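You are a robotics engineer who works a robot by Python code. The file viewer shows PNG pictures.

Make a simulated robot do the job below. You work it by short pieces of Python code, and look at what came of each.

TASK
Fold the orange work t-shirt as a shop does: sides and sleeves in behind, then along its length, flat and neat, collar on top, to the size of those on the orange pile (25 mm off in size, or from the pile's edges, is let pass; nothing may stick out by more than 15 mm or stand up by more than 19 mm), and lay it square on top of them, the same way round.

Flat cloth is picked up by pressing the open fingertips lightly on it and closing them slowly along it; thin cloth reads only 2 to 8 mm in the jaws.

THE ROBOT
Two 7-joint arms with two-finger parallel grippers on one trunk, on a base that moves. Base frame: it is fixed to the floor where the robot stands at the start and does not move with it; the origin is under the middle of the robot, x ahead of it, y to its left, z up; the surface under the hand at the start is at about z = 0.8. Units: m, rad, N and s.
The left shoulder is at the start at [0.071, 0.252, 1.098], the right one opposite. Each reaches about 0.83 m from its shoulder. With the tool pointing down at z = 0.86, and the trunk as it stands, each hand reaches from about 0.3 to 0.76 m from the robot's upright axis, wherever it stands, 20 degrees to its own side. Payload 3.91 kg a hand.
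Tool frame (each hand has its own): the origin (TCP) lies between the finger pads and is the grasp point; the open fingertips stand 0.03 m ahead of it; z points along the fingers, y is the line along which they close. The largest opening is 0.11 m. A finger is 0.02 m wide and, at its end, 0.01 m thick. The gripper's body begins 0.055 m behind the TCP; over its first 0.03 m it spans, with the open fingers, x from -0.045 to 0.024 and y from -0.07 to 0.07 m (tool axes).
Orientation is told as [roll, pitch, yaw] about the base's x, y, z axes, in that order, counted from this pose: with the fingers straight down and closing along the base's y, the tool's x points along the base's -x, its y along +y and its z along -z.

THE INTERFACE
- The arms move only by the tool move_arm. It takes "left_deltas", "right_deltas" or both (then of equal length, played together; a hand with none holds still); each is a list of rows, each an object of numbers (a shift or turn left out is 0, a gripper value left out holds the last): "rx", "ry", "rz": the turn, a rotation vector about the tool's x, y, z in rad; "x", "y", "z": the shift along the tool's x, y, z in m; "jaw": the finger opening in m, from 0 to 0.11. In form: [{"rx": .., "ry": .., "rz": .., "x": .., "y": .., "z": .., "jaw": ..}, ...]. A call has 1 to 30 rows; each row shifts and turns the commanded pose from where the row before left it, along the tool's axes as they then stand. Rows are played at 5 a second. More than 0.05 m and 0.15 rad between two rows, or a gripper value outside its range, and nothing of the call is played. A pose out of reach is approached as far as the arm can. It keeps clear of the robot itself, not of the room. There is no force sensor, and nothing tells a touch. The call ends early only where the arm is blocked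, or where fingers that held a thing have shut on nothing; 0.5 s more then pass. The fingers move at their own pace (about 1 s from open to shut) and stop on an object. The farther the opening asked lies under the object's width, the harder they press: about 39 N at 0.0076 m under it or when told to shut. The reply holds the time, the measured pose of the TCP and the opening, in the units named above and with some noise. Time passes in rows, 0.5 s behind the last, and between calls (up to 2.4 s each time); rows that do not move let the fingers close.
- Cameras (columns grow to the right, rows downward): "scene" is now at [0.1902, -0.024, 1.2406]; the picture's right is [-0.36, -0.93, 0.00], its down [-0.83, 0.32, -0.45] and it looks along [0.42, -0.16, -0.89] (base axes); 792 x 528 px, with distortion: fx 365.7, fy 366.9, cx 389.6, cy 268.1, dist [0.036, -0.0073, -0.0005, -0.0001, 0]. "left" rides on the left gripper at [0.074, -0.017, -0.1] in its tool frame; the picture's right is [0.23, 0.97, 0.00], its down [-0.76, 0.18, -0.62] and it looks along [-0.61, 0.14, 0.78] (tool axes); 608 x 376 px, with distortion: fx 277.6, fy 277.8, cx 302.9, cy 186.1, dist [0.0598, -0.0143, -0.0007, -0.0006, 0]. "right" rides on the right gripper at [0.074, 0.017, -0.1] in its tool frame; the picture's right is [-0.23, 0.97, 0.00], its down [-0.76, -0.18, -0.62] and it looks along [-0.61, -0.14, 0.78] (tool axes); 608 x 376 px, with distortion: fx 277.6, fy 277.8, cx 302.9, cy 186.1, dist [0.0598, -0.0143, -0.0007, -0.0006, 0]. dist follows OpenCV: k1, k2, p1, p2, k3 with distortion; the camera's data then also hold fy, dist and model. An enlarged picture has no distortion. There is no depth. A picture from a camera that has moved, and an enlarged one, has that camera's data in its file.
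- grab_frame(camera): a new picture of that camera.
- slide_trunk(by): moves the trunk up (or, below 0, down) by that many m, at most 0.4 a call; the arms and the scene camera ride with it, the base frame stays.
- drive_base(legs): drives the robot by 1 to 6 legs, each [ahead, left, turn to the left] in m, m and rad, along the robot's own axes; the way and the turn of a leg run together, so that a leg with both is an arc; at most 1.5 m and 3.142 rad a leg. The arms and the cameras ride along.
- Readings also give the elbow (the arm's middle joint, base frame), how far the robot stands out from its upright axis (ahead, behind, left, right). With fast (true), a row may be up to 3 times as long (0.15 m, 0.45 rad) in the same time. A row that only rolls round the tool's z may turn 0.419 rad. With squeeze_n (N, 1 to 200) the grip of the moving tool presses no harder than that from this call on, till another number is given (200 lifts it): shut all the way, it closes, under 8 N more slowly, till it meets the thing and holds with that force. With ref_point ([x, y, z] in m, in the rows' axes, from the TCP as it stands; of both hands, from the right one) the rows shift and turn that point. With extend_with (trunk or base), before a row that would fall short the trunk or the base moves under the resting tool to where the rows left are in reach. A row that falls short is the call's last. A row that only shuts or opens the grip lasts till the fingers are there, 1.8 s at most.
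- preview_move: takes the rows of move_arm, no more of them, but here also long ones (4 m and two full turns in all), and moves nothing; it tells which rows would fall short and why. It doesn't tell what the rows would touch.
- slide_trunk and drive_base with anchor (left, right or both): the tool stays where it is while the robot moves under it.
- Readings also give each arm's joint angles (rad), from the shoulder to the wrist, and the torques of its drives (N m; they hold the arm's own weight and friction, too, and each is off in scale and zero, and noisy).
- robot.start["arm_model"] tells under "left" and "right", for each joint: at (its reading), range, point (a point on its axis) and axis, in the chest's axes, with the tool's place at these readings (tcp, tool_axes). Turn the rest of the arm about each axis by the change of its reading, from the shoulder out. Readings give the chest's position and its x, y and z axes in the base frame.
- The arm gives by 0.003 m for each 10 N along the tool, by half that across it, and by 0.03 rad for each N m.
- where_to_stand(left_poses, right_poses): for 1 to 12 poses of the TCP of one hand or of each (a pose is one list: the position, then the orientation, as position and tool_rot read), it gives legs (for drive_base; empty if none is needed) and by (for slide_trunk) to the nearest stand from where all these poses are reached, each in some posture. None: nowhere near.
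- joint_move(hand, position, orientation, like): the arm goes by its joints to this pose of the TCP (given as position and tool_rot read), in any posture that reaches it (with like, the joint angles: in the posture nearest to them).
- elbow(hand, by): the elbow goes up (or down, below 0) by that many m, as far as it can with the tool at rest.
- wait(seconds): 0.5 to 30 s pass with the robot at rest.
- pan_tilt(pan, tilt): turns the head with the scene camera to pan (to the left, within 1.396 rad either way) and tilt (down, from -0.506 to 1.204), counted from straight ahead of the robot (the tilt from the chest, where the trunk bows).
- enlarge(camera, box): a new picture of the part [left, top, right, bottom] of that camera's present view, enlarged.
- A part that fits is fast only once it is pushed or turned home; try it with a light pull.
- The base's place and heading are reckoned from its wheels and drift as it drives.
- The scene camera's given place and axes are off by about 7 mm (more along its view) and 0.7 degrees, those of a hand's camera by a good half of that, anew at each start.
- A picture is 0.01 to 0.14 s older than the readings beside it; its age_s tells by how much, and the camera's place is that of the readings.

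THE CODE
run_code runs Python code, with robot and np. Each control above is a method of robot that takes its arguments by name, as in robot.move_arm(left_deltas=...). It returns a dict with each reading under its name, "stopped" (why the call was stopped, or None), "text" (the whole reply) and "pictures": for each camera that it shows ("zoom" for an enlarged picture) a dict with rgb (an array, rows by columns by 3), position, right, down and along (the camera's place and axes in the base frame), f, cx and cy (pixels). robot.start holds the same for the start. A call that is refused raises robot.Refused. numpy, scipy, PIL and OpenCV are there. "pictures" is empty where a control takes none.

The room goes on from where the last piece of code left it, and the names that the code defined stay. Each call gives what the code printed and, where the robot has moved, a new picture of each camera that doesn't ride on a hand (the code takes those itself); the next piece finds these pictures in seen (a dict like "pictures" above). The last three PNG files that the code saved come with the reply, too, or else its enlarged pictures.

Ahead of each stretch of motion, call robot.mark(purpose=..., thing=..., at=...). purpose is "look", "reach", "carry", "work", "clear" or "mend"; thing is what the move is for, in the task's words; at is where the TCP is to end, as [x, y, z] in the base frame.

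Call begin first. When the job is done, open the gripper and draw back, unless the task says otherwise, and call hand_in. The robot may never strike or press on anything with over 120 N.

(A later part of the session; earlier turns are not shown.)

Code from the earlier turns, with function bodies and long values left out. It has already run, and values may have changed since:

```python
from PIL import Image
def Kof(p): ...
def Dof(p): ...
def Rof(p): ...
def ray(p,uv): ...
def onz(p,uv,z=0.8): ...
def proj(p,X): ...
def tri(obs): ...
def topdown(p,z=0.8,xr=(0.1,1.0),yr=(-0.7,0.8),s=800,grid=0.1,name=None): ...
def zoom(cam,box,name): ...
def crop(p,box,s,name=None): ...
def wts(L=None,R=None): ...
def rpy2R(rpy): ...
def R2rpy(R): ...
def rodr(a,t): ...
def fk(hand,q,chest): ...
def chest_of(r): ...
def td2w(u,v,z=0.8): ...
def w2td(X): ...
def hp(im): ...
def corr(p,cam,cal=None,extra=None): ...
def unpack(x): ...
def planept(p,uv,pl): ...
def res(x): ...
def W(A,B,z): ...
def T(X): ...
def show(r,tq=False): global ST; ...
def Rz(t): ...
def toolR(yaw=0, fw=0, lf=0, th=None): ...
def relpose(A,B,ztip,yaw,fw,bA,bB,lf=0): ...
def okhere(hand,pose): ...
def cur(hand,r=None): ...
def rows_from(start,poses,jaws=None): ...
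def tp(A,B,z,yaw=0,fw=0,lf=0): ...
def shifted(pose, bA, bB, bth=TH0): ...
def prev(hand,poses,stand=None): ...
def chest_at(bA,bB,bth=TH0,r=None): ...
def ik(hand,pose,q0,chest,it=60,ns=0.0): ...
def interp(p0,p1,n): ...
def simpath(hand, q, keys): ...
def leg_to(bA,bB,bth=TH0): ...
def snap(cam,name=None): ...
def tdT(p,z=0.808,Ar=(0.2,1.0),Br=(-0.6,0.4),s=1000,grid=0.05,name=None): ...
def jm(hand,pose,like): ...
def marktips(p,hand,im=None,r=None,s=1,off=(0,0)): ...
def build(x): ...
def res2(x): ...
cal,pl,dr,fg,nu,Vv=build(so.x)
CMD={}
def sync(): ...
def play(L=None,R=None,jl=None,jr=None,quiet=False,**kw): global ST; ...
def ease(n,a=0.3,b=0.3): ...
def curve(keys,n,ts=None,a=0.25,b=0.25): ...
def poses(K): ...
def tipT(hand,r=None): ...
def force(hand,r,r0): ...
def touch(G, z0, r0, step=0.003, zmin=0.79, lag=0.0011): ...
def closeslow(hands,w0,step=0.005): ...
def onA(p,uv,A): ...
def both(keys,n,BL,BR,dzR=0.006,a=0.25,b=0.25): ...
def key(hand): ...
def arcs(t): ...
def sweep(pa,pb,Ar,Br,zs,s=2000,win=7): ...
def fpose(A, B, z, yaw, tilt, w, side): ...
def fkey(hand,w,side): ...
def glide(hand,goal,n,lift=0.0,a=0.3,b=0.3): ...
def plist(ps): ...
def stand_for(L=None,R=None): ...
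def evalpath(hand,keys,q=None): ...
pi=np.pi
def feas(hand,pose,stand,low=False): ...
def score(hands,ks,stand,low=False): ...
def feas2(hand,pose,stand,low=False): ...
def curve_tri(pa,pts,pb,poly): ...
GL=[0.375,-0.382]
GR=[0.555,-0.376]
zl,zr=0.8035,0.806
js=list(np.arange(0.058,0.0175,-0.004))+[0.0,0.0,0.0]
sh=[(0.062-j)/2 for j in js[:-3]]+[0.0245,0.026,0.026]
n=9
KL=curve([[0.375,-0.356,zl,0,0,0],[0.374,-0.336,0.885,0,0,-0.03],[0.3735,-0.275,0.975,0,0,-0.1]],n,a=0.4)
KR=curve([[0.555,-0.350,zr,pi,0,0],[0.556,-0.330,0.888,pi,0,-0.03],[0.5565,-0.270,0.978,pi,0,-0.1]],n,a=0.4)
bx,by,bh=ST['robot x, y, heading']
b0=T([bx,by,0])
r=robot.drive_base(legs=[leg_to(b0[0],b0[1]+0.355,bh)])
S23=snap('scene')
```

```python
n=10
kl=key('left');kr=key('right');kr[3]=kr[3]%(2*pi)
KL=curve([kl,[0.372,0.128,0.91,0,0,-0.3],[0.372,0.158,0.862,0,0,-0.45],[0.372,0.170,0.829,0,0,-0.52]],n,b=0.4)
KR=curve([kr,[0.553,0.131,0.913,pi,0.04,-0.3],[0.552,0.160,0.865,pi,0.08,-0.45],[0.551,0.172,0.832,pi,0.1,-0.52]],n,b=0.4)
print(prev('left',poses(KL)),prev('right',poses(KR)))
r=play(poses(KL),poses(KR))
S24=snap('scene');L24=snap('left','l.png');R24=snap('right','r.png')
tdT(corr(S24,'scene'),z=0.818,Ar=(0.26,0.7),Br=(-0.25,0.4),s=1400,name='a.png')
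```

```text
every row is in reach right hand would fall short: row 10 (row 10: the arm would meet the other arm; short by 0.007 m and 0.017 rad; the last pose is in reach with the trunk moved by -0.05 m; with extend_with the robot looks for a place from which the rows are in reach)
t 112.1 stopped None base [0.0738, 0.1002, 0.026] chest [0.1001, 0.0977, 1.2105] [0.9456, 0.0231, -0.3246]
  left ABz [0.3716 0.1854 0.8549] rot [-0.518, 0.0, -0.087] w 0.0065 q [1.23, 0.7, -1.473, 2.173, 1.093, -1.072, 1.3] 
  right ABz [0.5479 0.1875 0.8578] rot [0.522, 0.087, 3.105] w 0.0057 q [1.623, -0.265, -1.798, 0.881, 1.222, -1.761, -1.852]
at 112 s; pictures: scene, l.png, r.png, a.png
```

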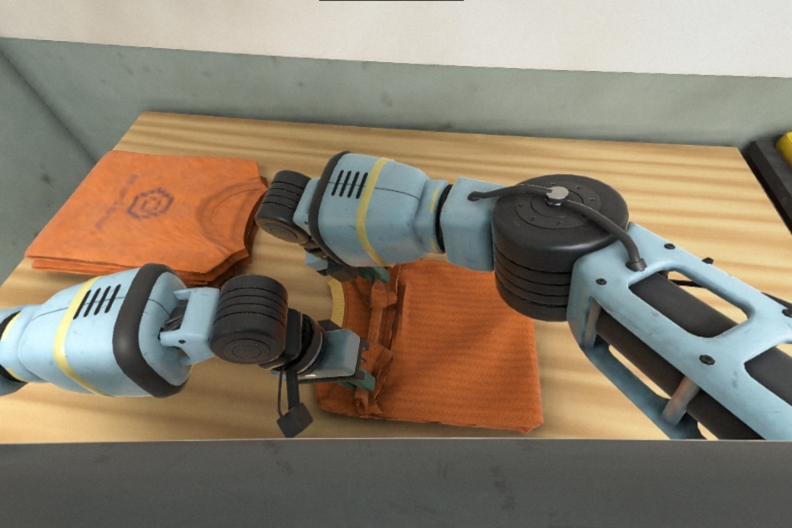

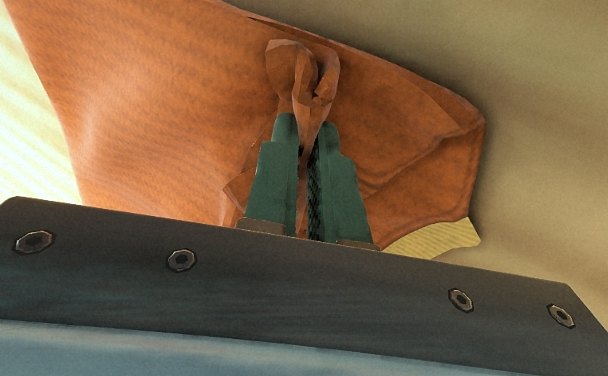

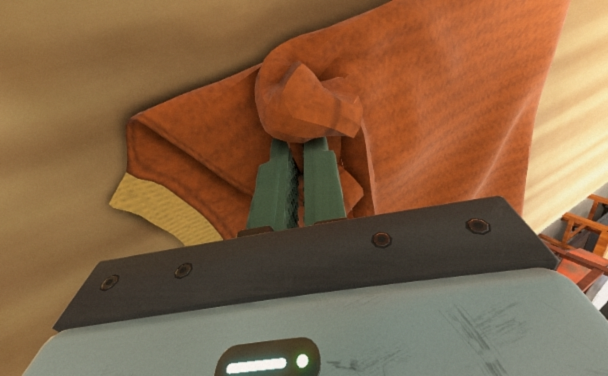

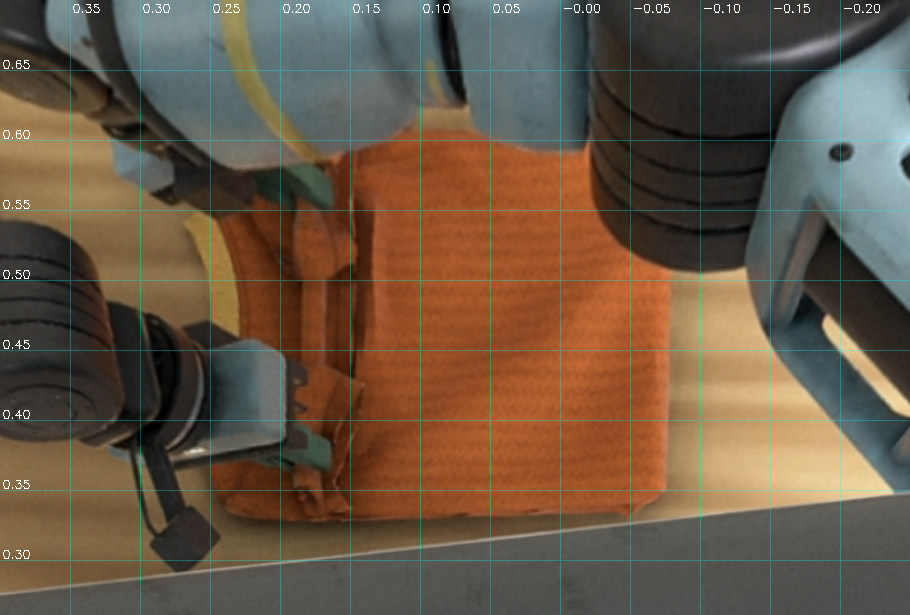

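```python
a=zoom('scene',[290,250,480,430],'a.png');b=zoom('right',[220,20,460,230],'b.png')
```

```text
at 115 s; pictures: a.png, b.png
```

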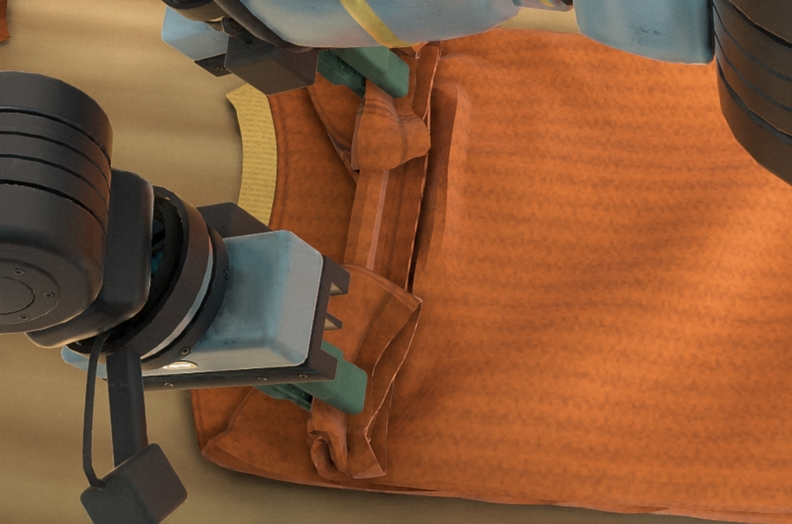

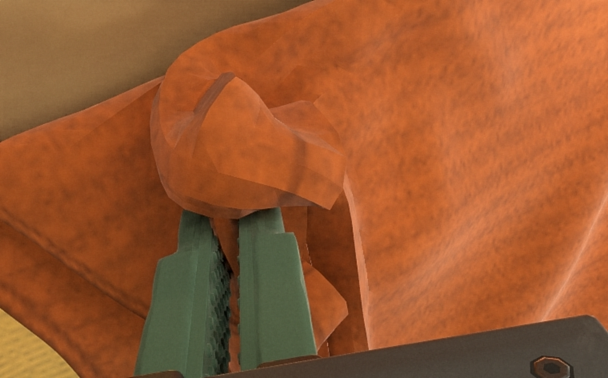

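```python
def prev2(L,R):
    try: return robot.preview_move(left_deltas=rows_from(CMD['left'],L),right_deltas=rows_from(CMD['right'],R))['text']
    except robot.Refused as e: return 'refused '+str(e)
robot.mark(purpose="work",thing="orange work t-shirt: smooth the hem out",at=list(tp(0.372,0.27,0.84,0,0,0.3)[0]))
n=7
KL=curve([KL[-1],[0.372,0.168,0.836,0,0,-0.35],[0.372,0.165,0.842,0,0,0.0]],n)
KR=curve([KR[-1],[0.551,0.170,0.839,pi,0.06,-0.35],[0.553,0.167,0.845,pi,0.0,0.0]],n)
js=[0.02,0.03,0.042,0.055,0.068,0.08,0.09]
print(prev2(poses(KL),poses(KR)))
r=play(poses(KL),poses(KR),js,js)
S25=snap('scene');L25=snap('left','l.png');R25=snap('right','r.png');a=zoom('scene',[290,250,480,430],'a.png')
```

```text
every row is in reach
t 117.1 stopped None base [0.0738, 0.1002, 0.026] chest [0.0999, 0.098, 1.2108] [0.9458, 0.0231, -0.3239]
  left ABz [0.3715 0.1658 0.872 ] rot [-0.002, -0.002, -0.084] w 0.09 q [1.412, 0.346, -1.573, 2.084, 1.086, -1.646, 1.611] 
  right ABz [0.5532 0.1681 0.8759] rot [0.002, 0.006, 3.06] w 0.09 q [1.614, 0.136, -1.592, 1.358, 1.3, -1.454, -1.794]
at 117 s; pictures: scene, l.png, r.png, a.png
```

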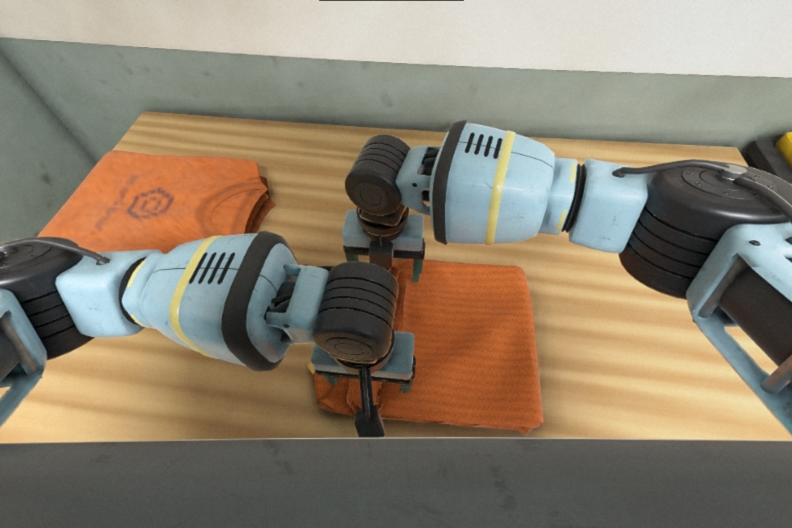

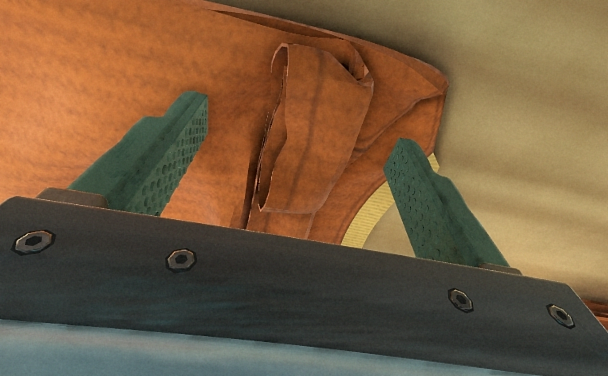

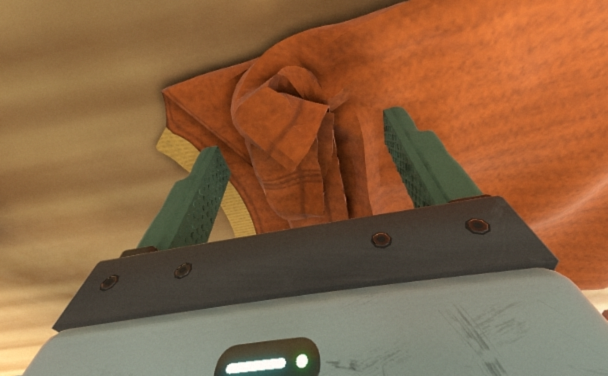

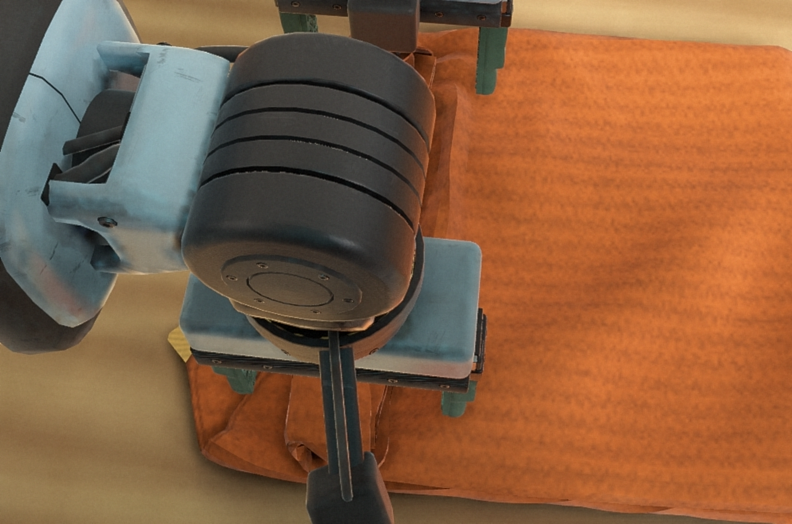

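```python
a=tdT(corr(L25,'left'),z=0.83,Ar=(0.30,0.48),Br=(0.09,0.27),s=3200,grid=0.02);b=tdT(corr(R25,'right'),z=0.835,Ar=(0.46,0.64),Br=(0.09,0.27),s=3200,grid=0.02)
Image.fromarray(np.hstack([a[:570],b[:570]])).save('b.png')
print(T(tri([(corr(L25,'left'),(366,82)),(corr(S25,'scene'),(356,411))])[0]))
```

```text
[0.32516942 0.17647361 0.87738214]
at 117 s; pictures: b.png
```

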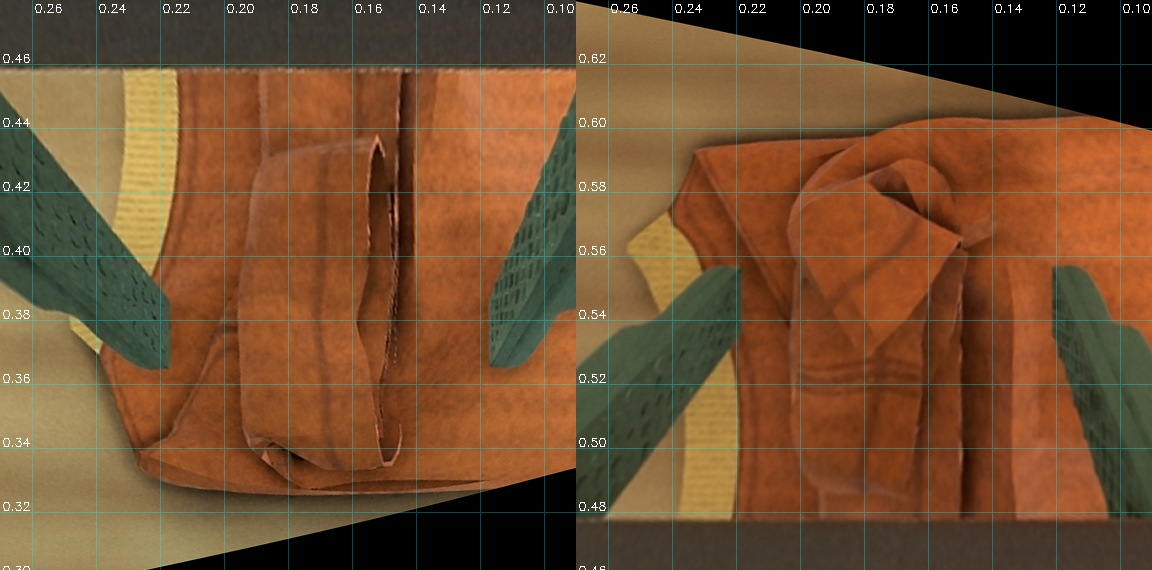

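```python
def pinp(A,Bp,zp,w,yaw,al=0.05): return [A,Bp+w/2,zp+al*w/2,yaw,0,al]
BpL,BpR=0.117,0.120
KL=curve([KL[-1],[0.372,0.158,0.864,0,0,0.02],[0.372,0.128,0.86,0,0,0.05],pinp(0.372,BpL,0.838,0.012,0),pinp(0.372,BpL,0.816,0.012,0)],11,b=0.4)
KR=curve([KR[-1],[0.553,0.160,0.868,pi,0,0.02],[0.553,0.131,0.864,pi,0,0.05],pinp(0.553,BpR,0.842,0.012,pi),pinp(0.553,BpR,0.820,0.012,pi)],11,b=0.4)
js=[0.09,0.075,0.05,0.028,0.012]+[0.012]*6
print(np.round(KL[:,1:3],3).tolist());print(prev2(poses(KL),poses(KR)))
r0=play(poses(KL),poses(KR),js,js)
zt=touch({'left':[KL[-1][0],KL[-1][1],0,0,0.05],'right':[KR[-1][0],KR[-1][1],pi,0,0.05]},{'left':KL[-1][2],'right':KR[-1][2]},r0,step=0.0035,lag=0.0011)
L26=snap('left','l.png');R26=snap('right','r.png')
```

```text
[[0.165, 0.847], [0.163, 0.857], [0.159, 0.864], [0.15, 0.864], [0.136, 0.862], [0.128, 0.86], [0.124, 0.847], [0.123, 0.835], [0.123, 0.826], [0.123, 0.82], [0.123, 0.816]]
every row is in reach
t 119.8 stopped None base [0.0738, 0.1002, 0.026] chest [0.0998, 0.098, 1.211] [0.946, 0.0231, -0.3234]
  left ABz [0.3715 0.1219 0.8461] rot [0.047, -0.004, -0.084] w 0.012 q [1.393, 0.182, -1.634, 1.927, 1.049, -1.651, 1.642] 
  right ABz [0.5518 0.1254 0.8497] rot [-0.045, 0.005, 3.058] w 0.0125 q [1.566, 0.278, -1.604, 1.47, 1.265, -1.372, -1.813] 
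left 0.8128 at [0.3716 0.1231 0.8128] lag 0.0002 F [ 0.2 -0.5  0.8]
right 0.8168 at [0.5529 0.1268 0.817 ] lag 0.0008 F [-0.1 -0.6  2.9]
left 0.8093 at [0.3714 0.123  0.8104] lag 0.0013 F [ 0.5 -0.2  3.9]
right 0.8133 at [0.5527 0.1264 0.8151] lag 0.0024 F [-0.7 -2.5  7.2]
at 121 s; pictures: scene, l.png, r.png
```

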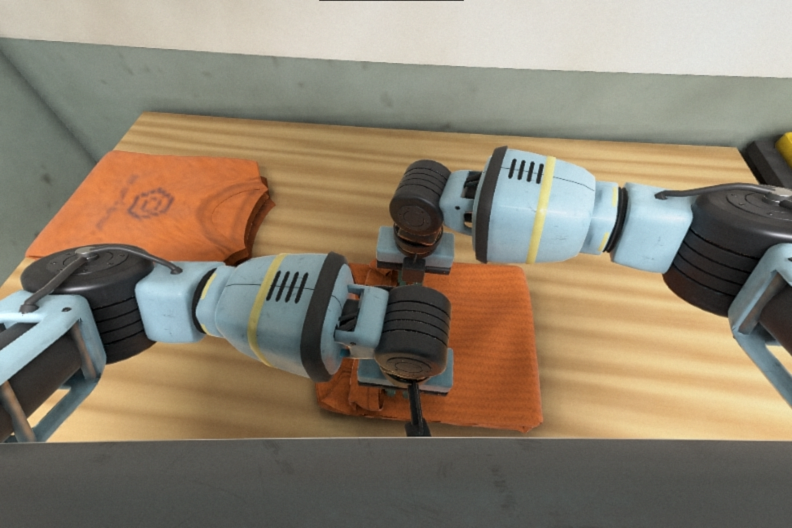

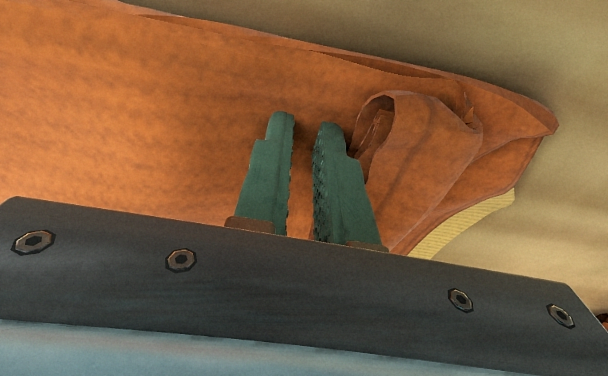

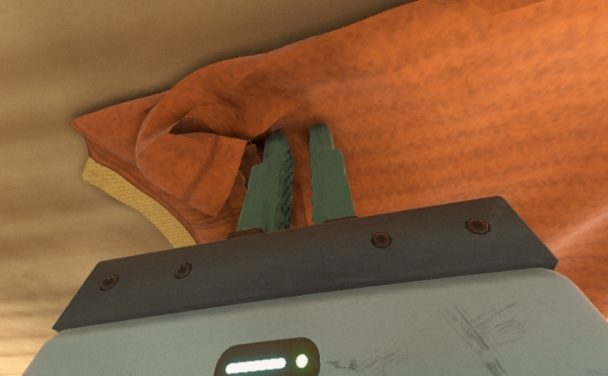

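```python
ws=list(np.linspace(0.019,0.11,13))
al=[min(0.09,(0.003+0.015*w)/(w+0.01)) for w in ws]
KL=[pinp(0.372,BpL,0.8085,w,0,a) for w,a in zip(ws,al)];KR=[pinp(0.553,BpR,0.8135,w,pi,a) for w,a in zip(ws,al)]
r=play(poses(KL),poses(KR),ws,ws)
S27=snap('scene');L27=snap('left','l.png');R27=snap('right','r.png');a=zoom('scene',[290,250,480,430],'a.png')
```

```text
t 124.1 stopped None base [0.0738, 0.1001, 0.026] chest [0.0996, 0.0978, 1.2108] [0.946, 0.023, -0.3233]
  left ABz [0.3713 0.1699 0.842 ] rot [0.03, -0.004, -0.085] w 0.11 q [1.396, 0.34, -1.642, 2.032, 1.037, -1.602, 1.597] 
  right ABz [0.5526 0.1732 0.8468] rot [-0.033, -0.001, 3.058] w 0.1098 q [1.557, 0.124, -1.595, 1.307, 1.269, -1.391, -1.824]
at 125 s; pictures: scene, l.png, r.png, a.png
```

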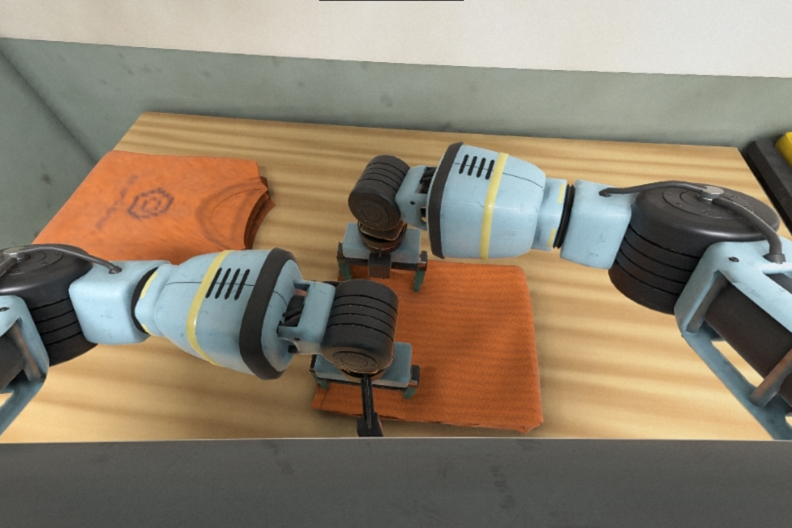

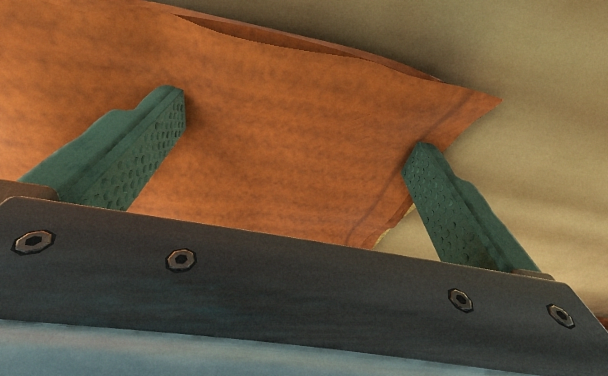

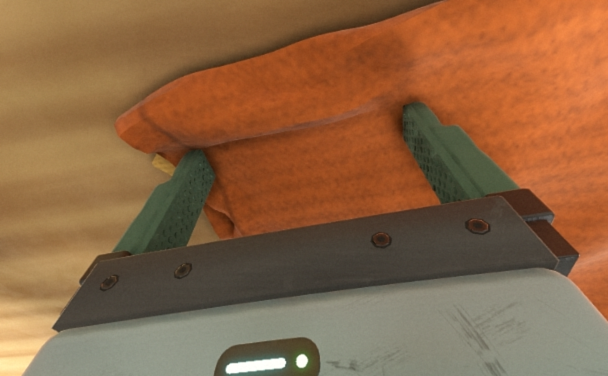

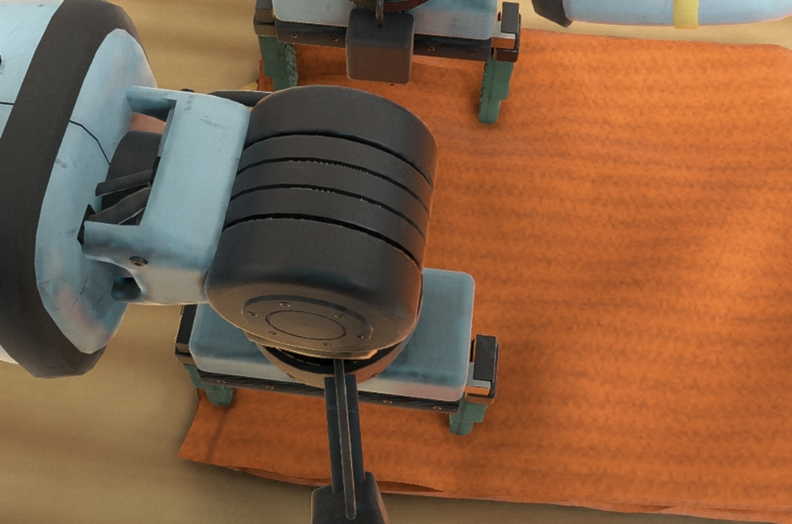

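```python
for st_ in[(0.07,-0.15,0),(0.07,-0.2,0),(0.07,-0.25,0),(0.07,-0.22,0.106),(0.07,-0.27,0.106),(0.04,-0.25,0.106)]:
    for lf in(0.8,):
        print(st_,[feas2(hn,tp(A,-0.09,0.825,yaw,0,lf),st_) for hn,A,yaw in[('left',0.368,0),('right',0.57,pi)]],[feas2(hn,tp(A,0.02,1.1,yaw,0,0.3),st_)[:5] for hn,A,yaw in[('left',0.368,0),('right',0.57,pi)]])
```

```text
(0.07, -0.15, 0) ['0.05 [ 1.6 -0.1 -2.   1.6  1.5 -2.   1.9]', '0.62 [ 1.3  0.3 -1.3  1.4  1.6 -0.8 -2.4]'] ['0.15 ', '0.22 ']
(0.07, -0.2, 0) ['0.07 [ 1.6  0.  -2.   1.8  1.5 -1.9  1.9]', '0.62 [ 1.4  0.2 -1.5  1.3  1.7 -0.7 -2.3]'] ['0.12 ', '0.01 ']
(0.07, -0.25, 0) ['0.09 [ 1.7  0.1 -2.1  1.9  1.4 -1.9  1.9]', '0.48 [ 1.4  0.1 -1.5  1.1  1.6 -0.7 -2.3]'] ['0.07 ', '-0.08']
(0.07, -0.22, 0.106) ['0.07 [ 1.7 -0.  -2.1  1.8  1.4 -1.9  1.8]', '0.72 [ 1.4  0.3 -1.6  1.4  1.6 -0.6 -2.2]'] ['0.14 ', '0.12 ']
(0.07, -0.27, 0.106) ['0.10 [ 1.7  0.1 -2.1  1.9  1.4 -1.9  1.8]', '0.58 [ 1.4  0.2 -1.6  1.2  1.6 -0.6 -2.2]'] ['0.12 ', '-0.08']
(0.04, -0.25, 0.106) ['0.10 [ 1.7  0.  -2.1  1.7  1.4 -1.9  1.7]', '0.59 [ 1.4  0.2 -1.5  1.1  1.7 -0.7 -2.3]'] ['0.12 ', '-0.12']
at 125 s; pictures: none, as the robot has not moved
```

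```python
robot.mark(purpose="reach",thing="orange work t-shirt, its length fold",at=list(tp(0.368,-0.09,0.82,0,0,0.75)[0]))
KL=curve([KL[-1],[0.372,0.173,0.84,0,0,0.04],[0.37,0.165,0.90,0,0,0.15]],6,a=0.5)
KR=curve([KR[-1],[0.553,0.176,0.845,pi,0,0.04],[0.566,0.168,0.905,pi,0,0.15]],6,a=0.5)
r=play(poses(KL),poses(KR))
S28=snap('scene');L28=snap('left','l.png');R28=snap('right','r.png');a=zoom('scene',[270,240,570,440],'a.png')
```

```text
t 126.5 stopped None base [0.0738, 0.1002, 0.026] chest [0.0998, 0.0982, 1.2111] [0.9462, 0.0231, -0.3228]
  left ABz [0.3698 0.1613 0.9292] rot [0.15, 0.0, -0.088] w 0.11 q [1.63, 0.23, -1.618, 2.079, 1.314, -1.752, 1.742] 
  right ABz [0.5652 0.1646 0.9349] rot [-0.15, 0.004, 3.056] w 0.1098 q [1.662, 0.236, -1.487, 1.464, 1.372, -1.426, -1.817]
at 127 s; pictures: scene, l.png, r.png, a.png
```

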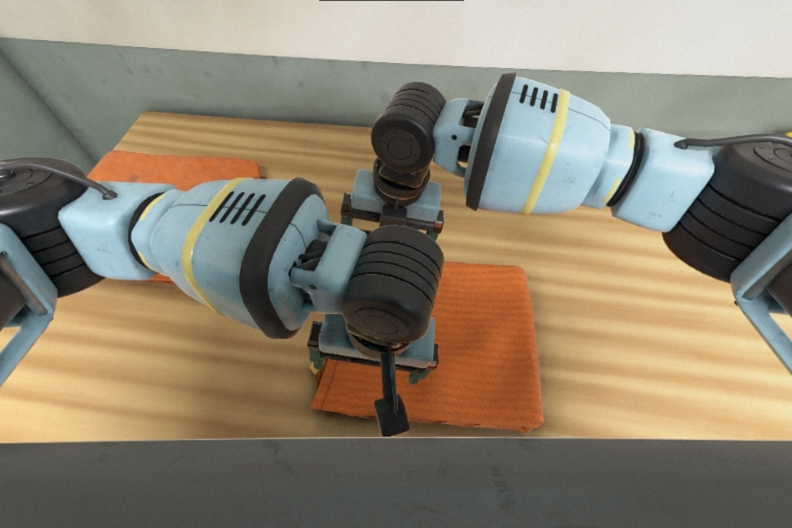

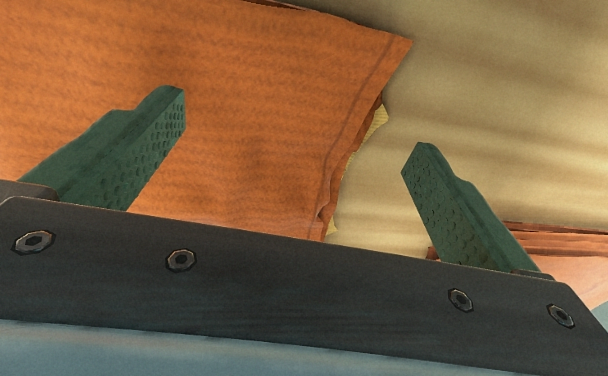

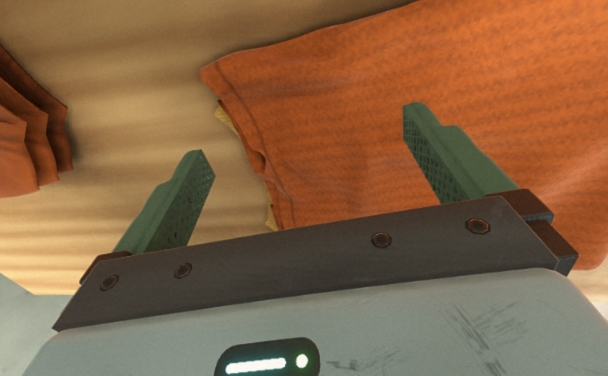

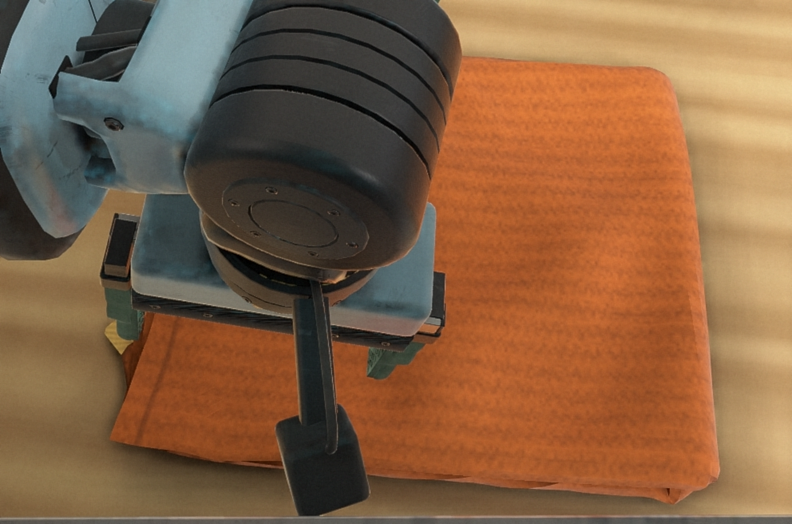

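```python
cs=corr(a,'scene');cl=corr(L28,'left');cr=corr(R28,'right')
for n,o in [('hem near',[(cs,(111,439)),(cl,(412.5,41))]),('collar near',[(cs,(105,332)),(cl,(389.5,117)),(cr,(265,226))]),('collar far',[(cl,(337.5,230)),(cr,(215,113))])]:
    X,e=tri(o);print(n,np.round(T(X),3),e)
print('hem far',[np.round(T(onz(cr,(201,68),z)),3) for z in(0.82,0.83,0.84)])
x=tdT(cl,z=0.822,Ar=(0.30,0.63),Br=(0.05,0.3),s=2000,grid=0.02);y=tdT(cr,z=0.826,Ar=(0.30,0.63),Br=(0.05,0.3),s=2000,grid=0.02)
Image.fromarray(np.hstack([x,y])).save('b.png')
tdT(cs,z=0.82,Ar=(0.30,0.63),Br=(-0.12,0.3),s=2000,grid=0.02,name='c.png')
```

```text
hem near [0.332 0.25  0.813] [array([-0. ,  2.2]), array([-0.3,  1.9])]
collar near [0.394 0.271 0.802] [array([-0.8,  1.4]), array([3.6, 2.5]), array([ 2.9, -1.4])]
collar far [0.55  0.272 0.8  ] [array([2. , 0.9]), array([ 2.7, -1. ])]
hem far [array([0.595, 0.257, 0.82 ]), array([0.597, 0.251, 0.83 ]), array([0.599, 0.245, 0.84 ])]
at 127 s; pictures: b.png, c.png
```

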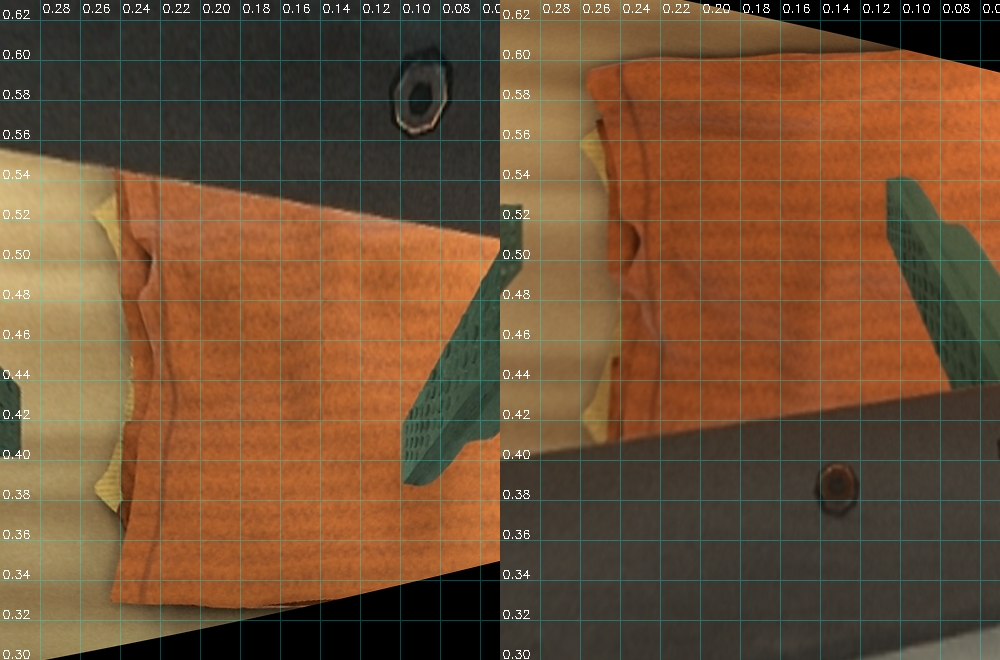

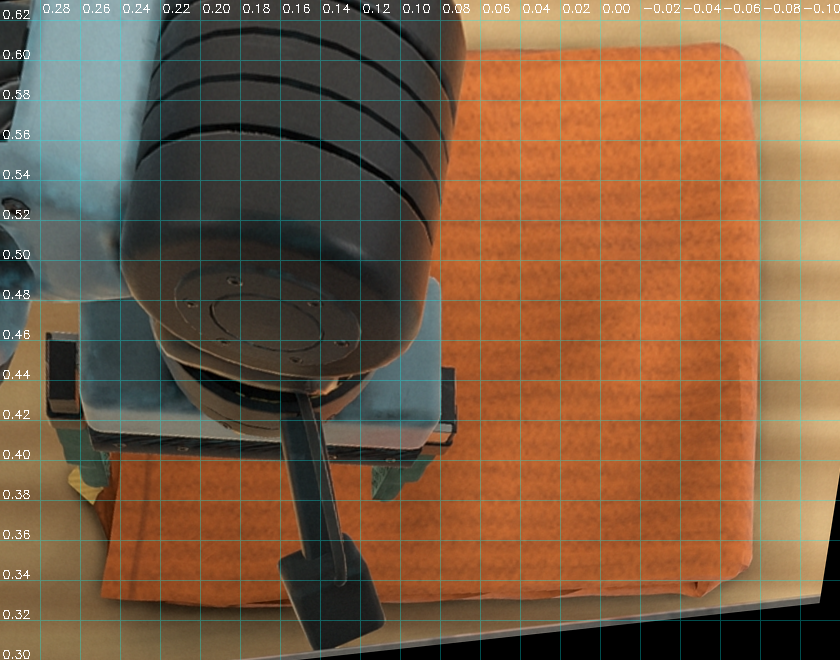

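```python
for nm,uv in {'nose top':(51,216),'nose 2':(52,256)}.items():
    print(nm,[np.round(onA(Vv['Zp'],uv,A),3) for A in(0.505,0.51,0.515,0.52)])
tdT(corr(S25,'scene'),z=0.853,Ar=(0.45,0.85),Br=(0.36,0.83),s=1700,grid=0.05,name='b.png')
tdT(Vv['Zp'],z=0.853,Ar=(0.45,0.85),Br=(0.36,0.83),s=1700,grid=0.05,name='c.png')
bx,by,bh=ST['robot x, y, heading'];b0=T([bx,by,0])
r=robot.drive_base(legs=[leg_to(b0[0],-0.23,bh)]);show(r);sync()
S29=snap('scene');L29=snap('left','l.png');R29=snap('right')
```

```text
nose top [array([0.505, 0.752, 0.862]), array([0.51 , 0.763, 0.856]), array([0.515, 0.774, 0.85 ]), array([0.52 , 0.785, 0.844])]
nose 2 [array([0.505, 0.773, 0.828]), array([0.51 , 0.785, 0.822]), array([0.515, 0.796, 0.815]), array([0.52 , 0.807, 0.808])]
t 129.8 stopped None base [0.0422, -0.2349, 0.023] chest [0.0682, -0.2383, 1.2111] [0.9462, 0.0199, -0.3229]
  left ABz [ 0.367  -0.1774  0.9293] rot [0.152, 0.002, -0.091] w 0.11 q [1.628, 0.23, -1.618, 2.08, 1.314, -1.754, 1.742] 
  right ABz [ 0.5634 -0.1752  0.9344] rot [-0.152, 0.002, 3.052] w 0.1098 q [1.662, 0.237, -1.487, 1.463, 1.372, -1.426, -1.819]
at 130 s; pictures: scene, b.png, c.png, l.png
```

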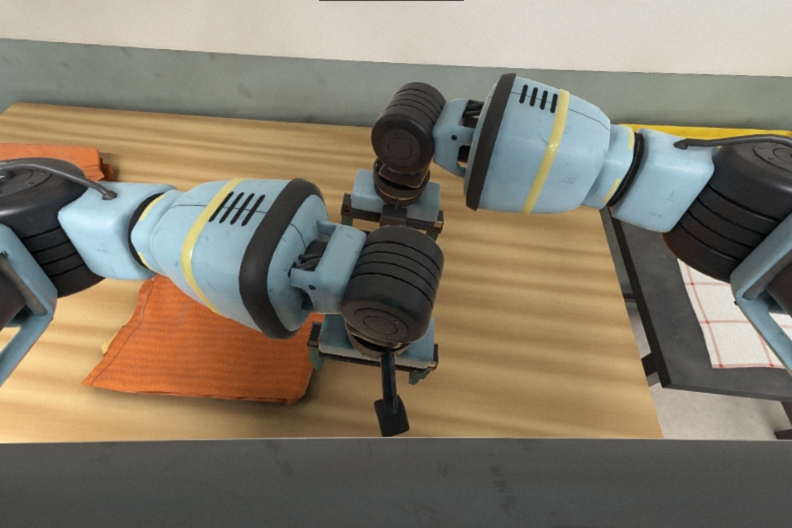

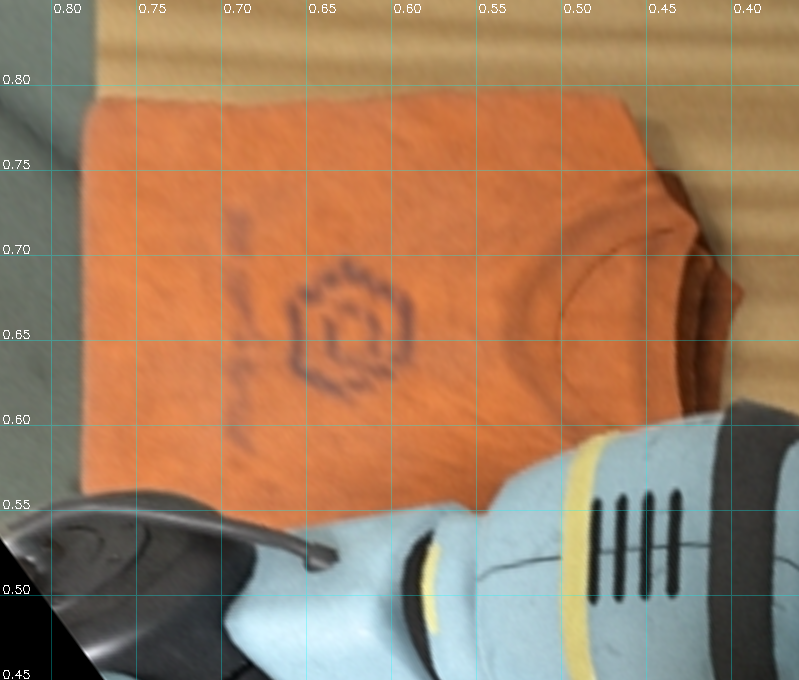

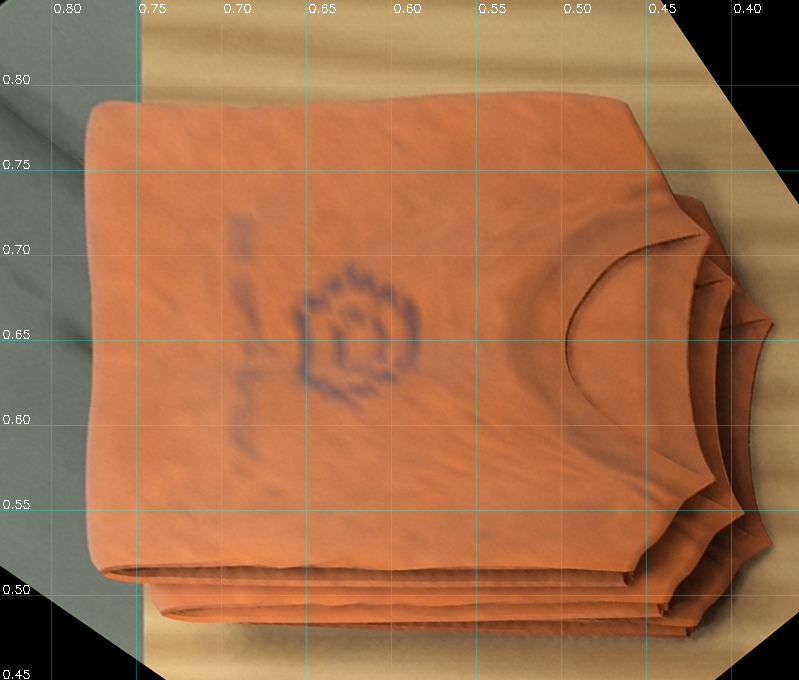

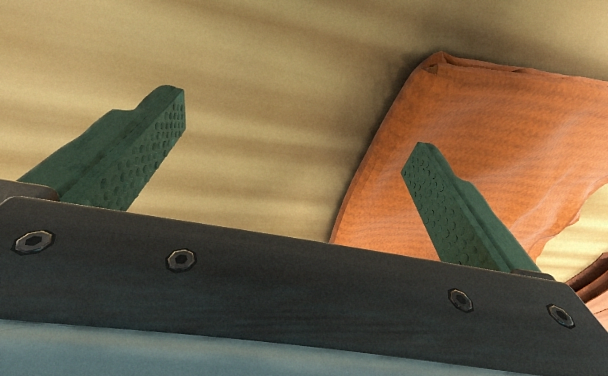

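```python
AL=0.8
def scoop(A,B,z,w,yaw,al=AL): return [A,B+w/2*np.cos(al),z+w/2*np.sin(al),yaw,0,al]
kl=key('left');kr=key('right');kr[3]%=2*pi
n=9
KL=curve([kl,scoop(0.372,-0.125,0.85,0.06,0,0.6),scoop(0.372,-0.098,0.818,0.06,0)],n,b=0.4)
KR=curve([kr,scoop(0.566,-0.125,0.855,0.06,pi,0.6),scoop(0.566,-0.096,0.822,0.06,pi)],n,b=0.4)
ext=lambda A,yaw:[tp(*scoop(A,-0.08,0.805,0.06,yaw)),tp(*scoop(A,-0.08,0.805,0.008,yaw)),tp(A,-0.04,0.95,yaw,0,0.6),tp(A,0.0,1.05,yaw,0,0.35)]
print(prev2(poses(KL)+ext(0.372,0),poses(KR)+ext(0.566,pi)))
```

```text
every row is in reach
at 130 s; pictures: scene
```

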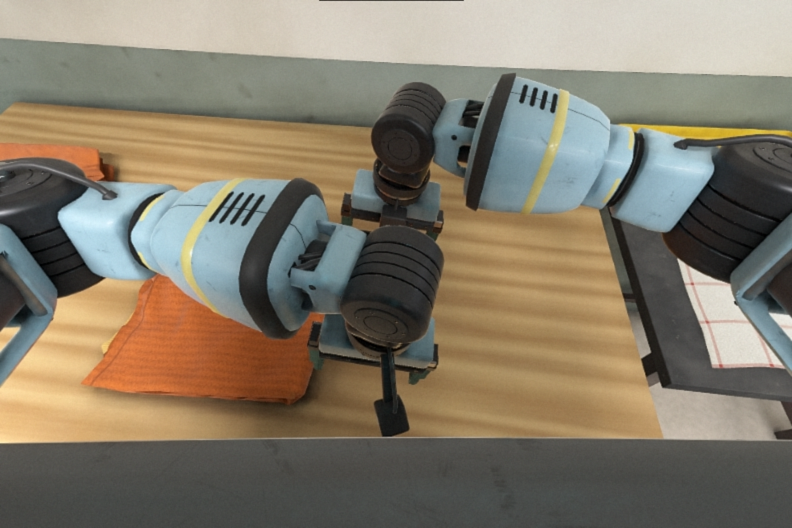

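```python
js=[0.1,0.09,0.08,0.07]+[0.06]*5
r0=play(poses(KL),poses(KR),js,js)
zt=touch({'left':[KL[-1][0],KL[-1][1],0,0,AL],'right':[KR[-1][0],KR[-1][1],pi,0,AL]},{'left':KL[-1][2],'right':KR[-1][2]},r0,step=0.004,lag=0.0011,zmin=0.818)
print({k:v-0.03*np.sin(AL) for k,v in zt.items()})
L30=snap('left');R30=snap('right');Image.fromarray(np.hstack([L30['rgb'],R30['rgb']])).save('l.png')
a=zoom('left',[170,0,470,200],'a.png');b=zoom('right',[140,0,440,200],'b.png')
```

```text
t 131.9 stopped None base [0.0422, -0.2344, 0.023] chest [0.0675, -0.237, 1.2121] [0.9469, 0.0196, -0.3208]
  left ABz [ 0.3722 -0.0973  0.8605] rot [0.798, 0.004, -0.086] w 0.06 q [1.803, -0.023, -2.161, 1.81, 1.499, -1.806, 1.794] 
  right ABz [ 0.5656 -0.0951  0.8649] rot [-0.798, -0.002, 3.056] w 0.0602 q [1.309, 0.239, -1.318, 1.335, 1.417, -0.819, -2.176] 
left 0.8355 at [ 0.3723 -0.0757  0.836 ] lag 0.0005 F [-0.6  0.3  3.1]
right 0.8395 at [ 0.5658 -0.0738  0.8399] lag -0.0001 F [1.  0.4 1. ]
left 0.8315 at [ 0.3723 -0.0759  0.8317] lag 0.0002 F [-0.7  0.6  2.3]
right 0.8355 at [ 0.5658 -0.0734  0.8357] lag -0.0003 F [ 1.5  1.8 -0.5]
left 0.8275 at [ 0.3718 -0.0759  0.8282] lag 0.0006 F [-0.6  0.5  4.9]
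right 0.8315 at [ 0.5657 -0.0738  0.8335] lag 0.0015 F [ 0.9 -0.3  4.1]
{'left': np.float64(0.8059999999999999), 'right': np.float64(0.8099999999999999)}
at 134 s; pictures: scene, l.png, a.png, b.png
```

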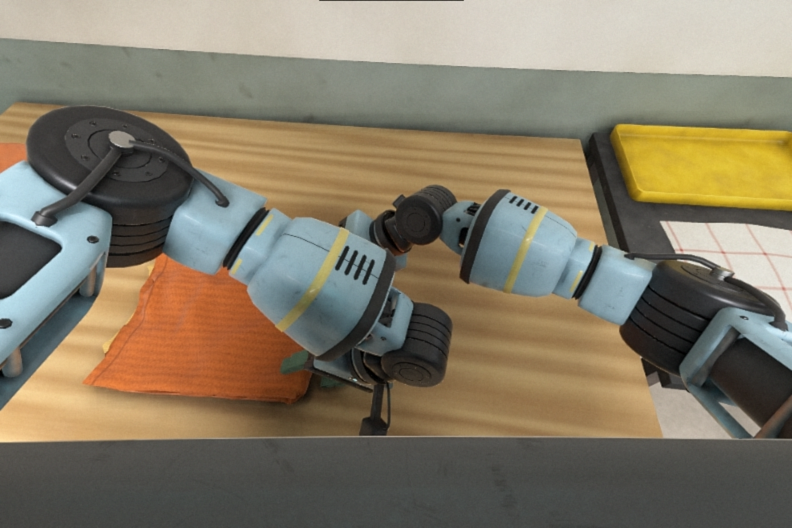

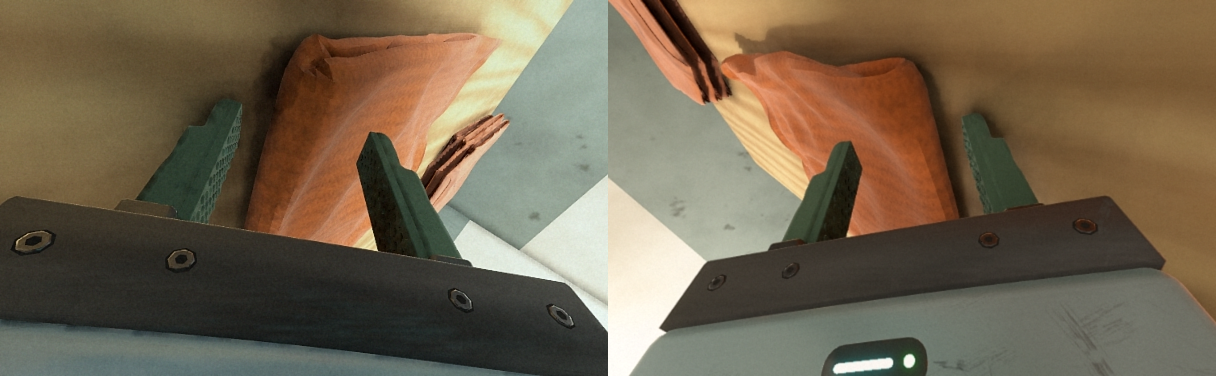

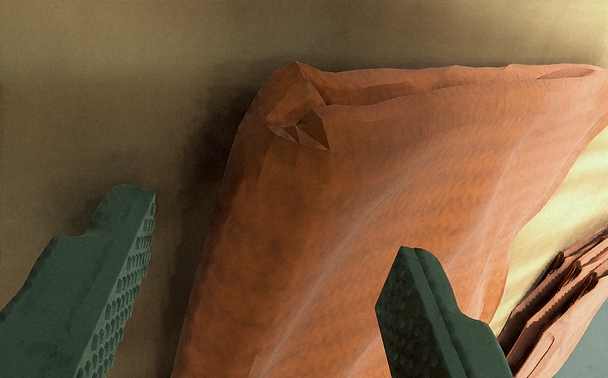

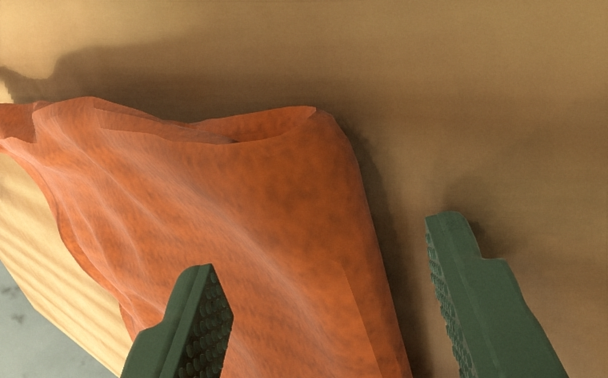

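```python
Image.fromarray(R29['rgb']).save('r.png')
def tangent(p,uv1,uv2,A):
    n=T(np.cross(ray(p,uv1),ray(p,uv2)));o=T(p['position']);c=n@o-n[0]*A;k=np.hypot(n[1],n[2]);s=np.sign(n[1]);return s*n[1]/k,s*n[2]/k,s*c/k
for nm,p,u1,u2,A in[('L29',corr(L29,'left'),(388,108),(351,180),0.372),('L30',corr(a,'left'),(222,180),(176,370),0.372),('R30',corr(b,'right'),(362,200),(408,360),0.566)]:
    nb,nz,c=tangent(p,u1,u2,A);print(nm,round(nb,2),round(nz,2),[(z,round((c-nz*z)/nb,4)) for z in(0.802,0.807,0.812,0.817)])
for k in('left','right'):
    p,R=cur(k);s=-1 if k=='left' else 1;print(k,np.round(T(p+R@np.array([0,s*0.03,0.03])),4))
```

```text
L29 0.85 0.53 [(0.802, np.float64(-0.0773)), (0.807, np.float64(-0.0804)), (0.812, np.float64(-0.0835)), (0.817, np.float64(-0.0866))]
L30 0.69 0.73 [(0.802, np.float64(-0.0729)), (0.807, np.float64(-0.0782)), (0.812, np.float64(-0.0835)), (0.817, np.float64(-0.0888))]
R30 0.66 0.76 [(0.802, np.float64(-0.0633)), (0.807, np.float64(-0.0691)), (0.812, np.float64(-0.0748)), (0.817, np.float64(-0.0806))]
left [ 0.3718 -0.0969  0.8067]
right [ 0.5657 -0.0948  0.812 ]
at 134 s; pictures: r.png
```

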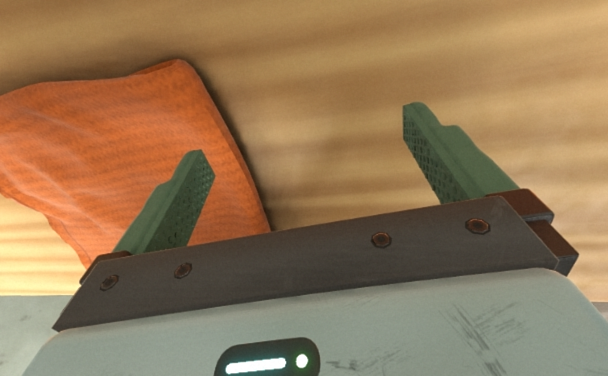

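```python
sl_=[(-0.090,-0.088),(-0.081,-0.079),(-0.075,-0.072),(-0.073,-0.070)]
ws=[0.06]*4+list(np.arange(0.054,0.017,-0.006))+[0.0,0.0,0.0]
we=[w if w>0 else 0.010 for w in ws]
Bs=sl_+[sl_[-1]]*(len(ws)-4)
KL=[scoop(0.372,b[0],0.8068,w,0) for b,w in zip(Bs,we)];KR=[scoop(0.566,b[1],0.812,w,pi) for b,w in zip(Bs,we)]
r=play(poses(KL),poses(KR),ws,ws)
a=zoom('left',[170,0,470,200],'a.png');b=zoom('right',[140,0,440,200],'b.png')
```

```text
t 136.6 stopped None base [0.0422, -0.2344, 0.023] chest [0.0671, -0.2368, 1.2122] [0.9472, 0.0197, -0.32]
  left ABz [ 0.3721 -0.0893  0.8327] rot [0.808, 0.002, -0.085] w 0.0075 q [1.745, -0.023, -2.203, 1.759, 1.443, -1.787, 1.78] 
  right ABz [ 0.566  -0.0858  0.839 ] rot [-0.808, 0.002, 3.058] w 0.008 q [1.265, 0.192, -1.311, 1.244, 1.426, -0.785, -2.258]
at 137 s; pictures: scene, a.png, b.png
```

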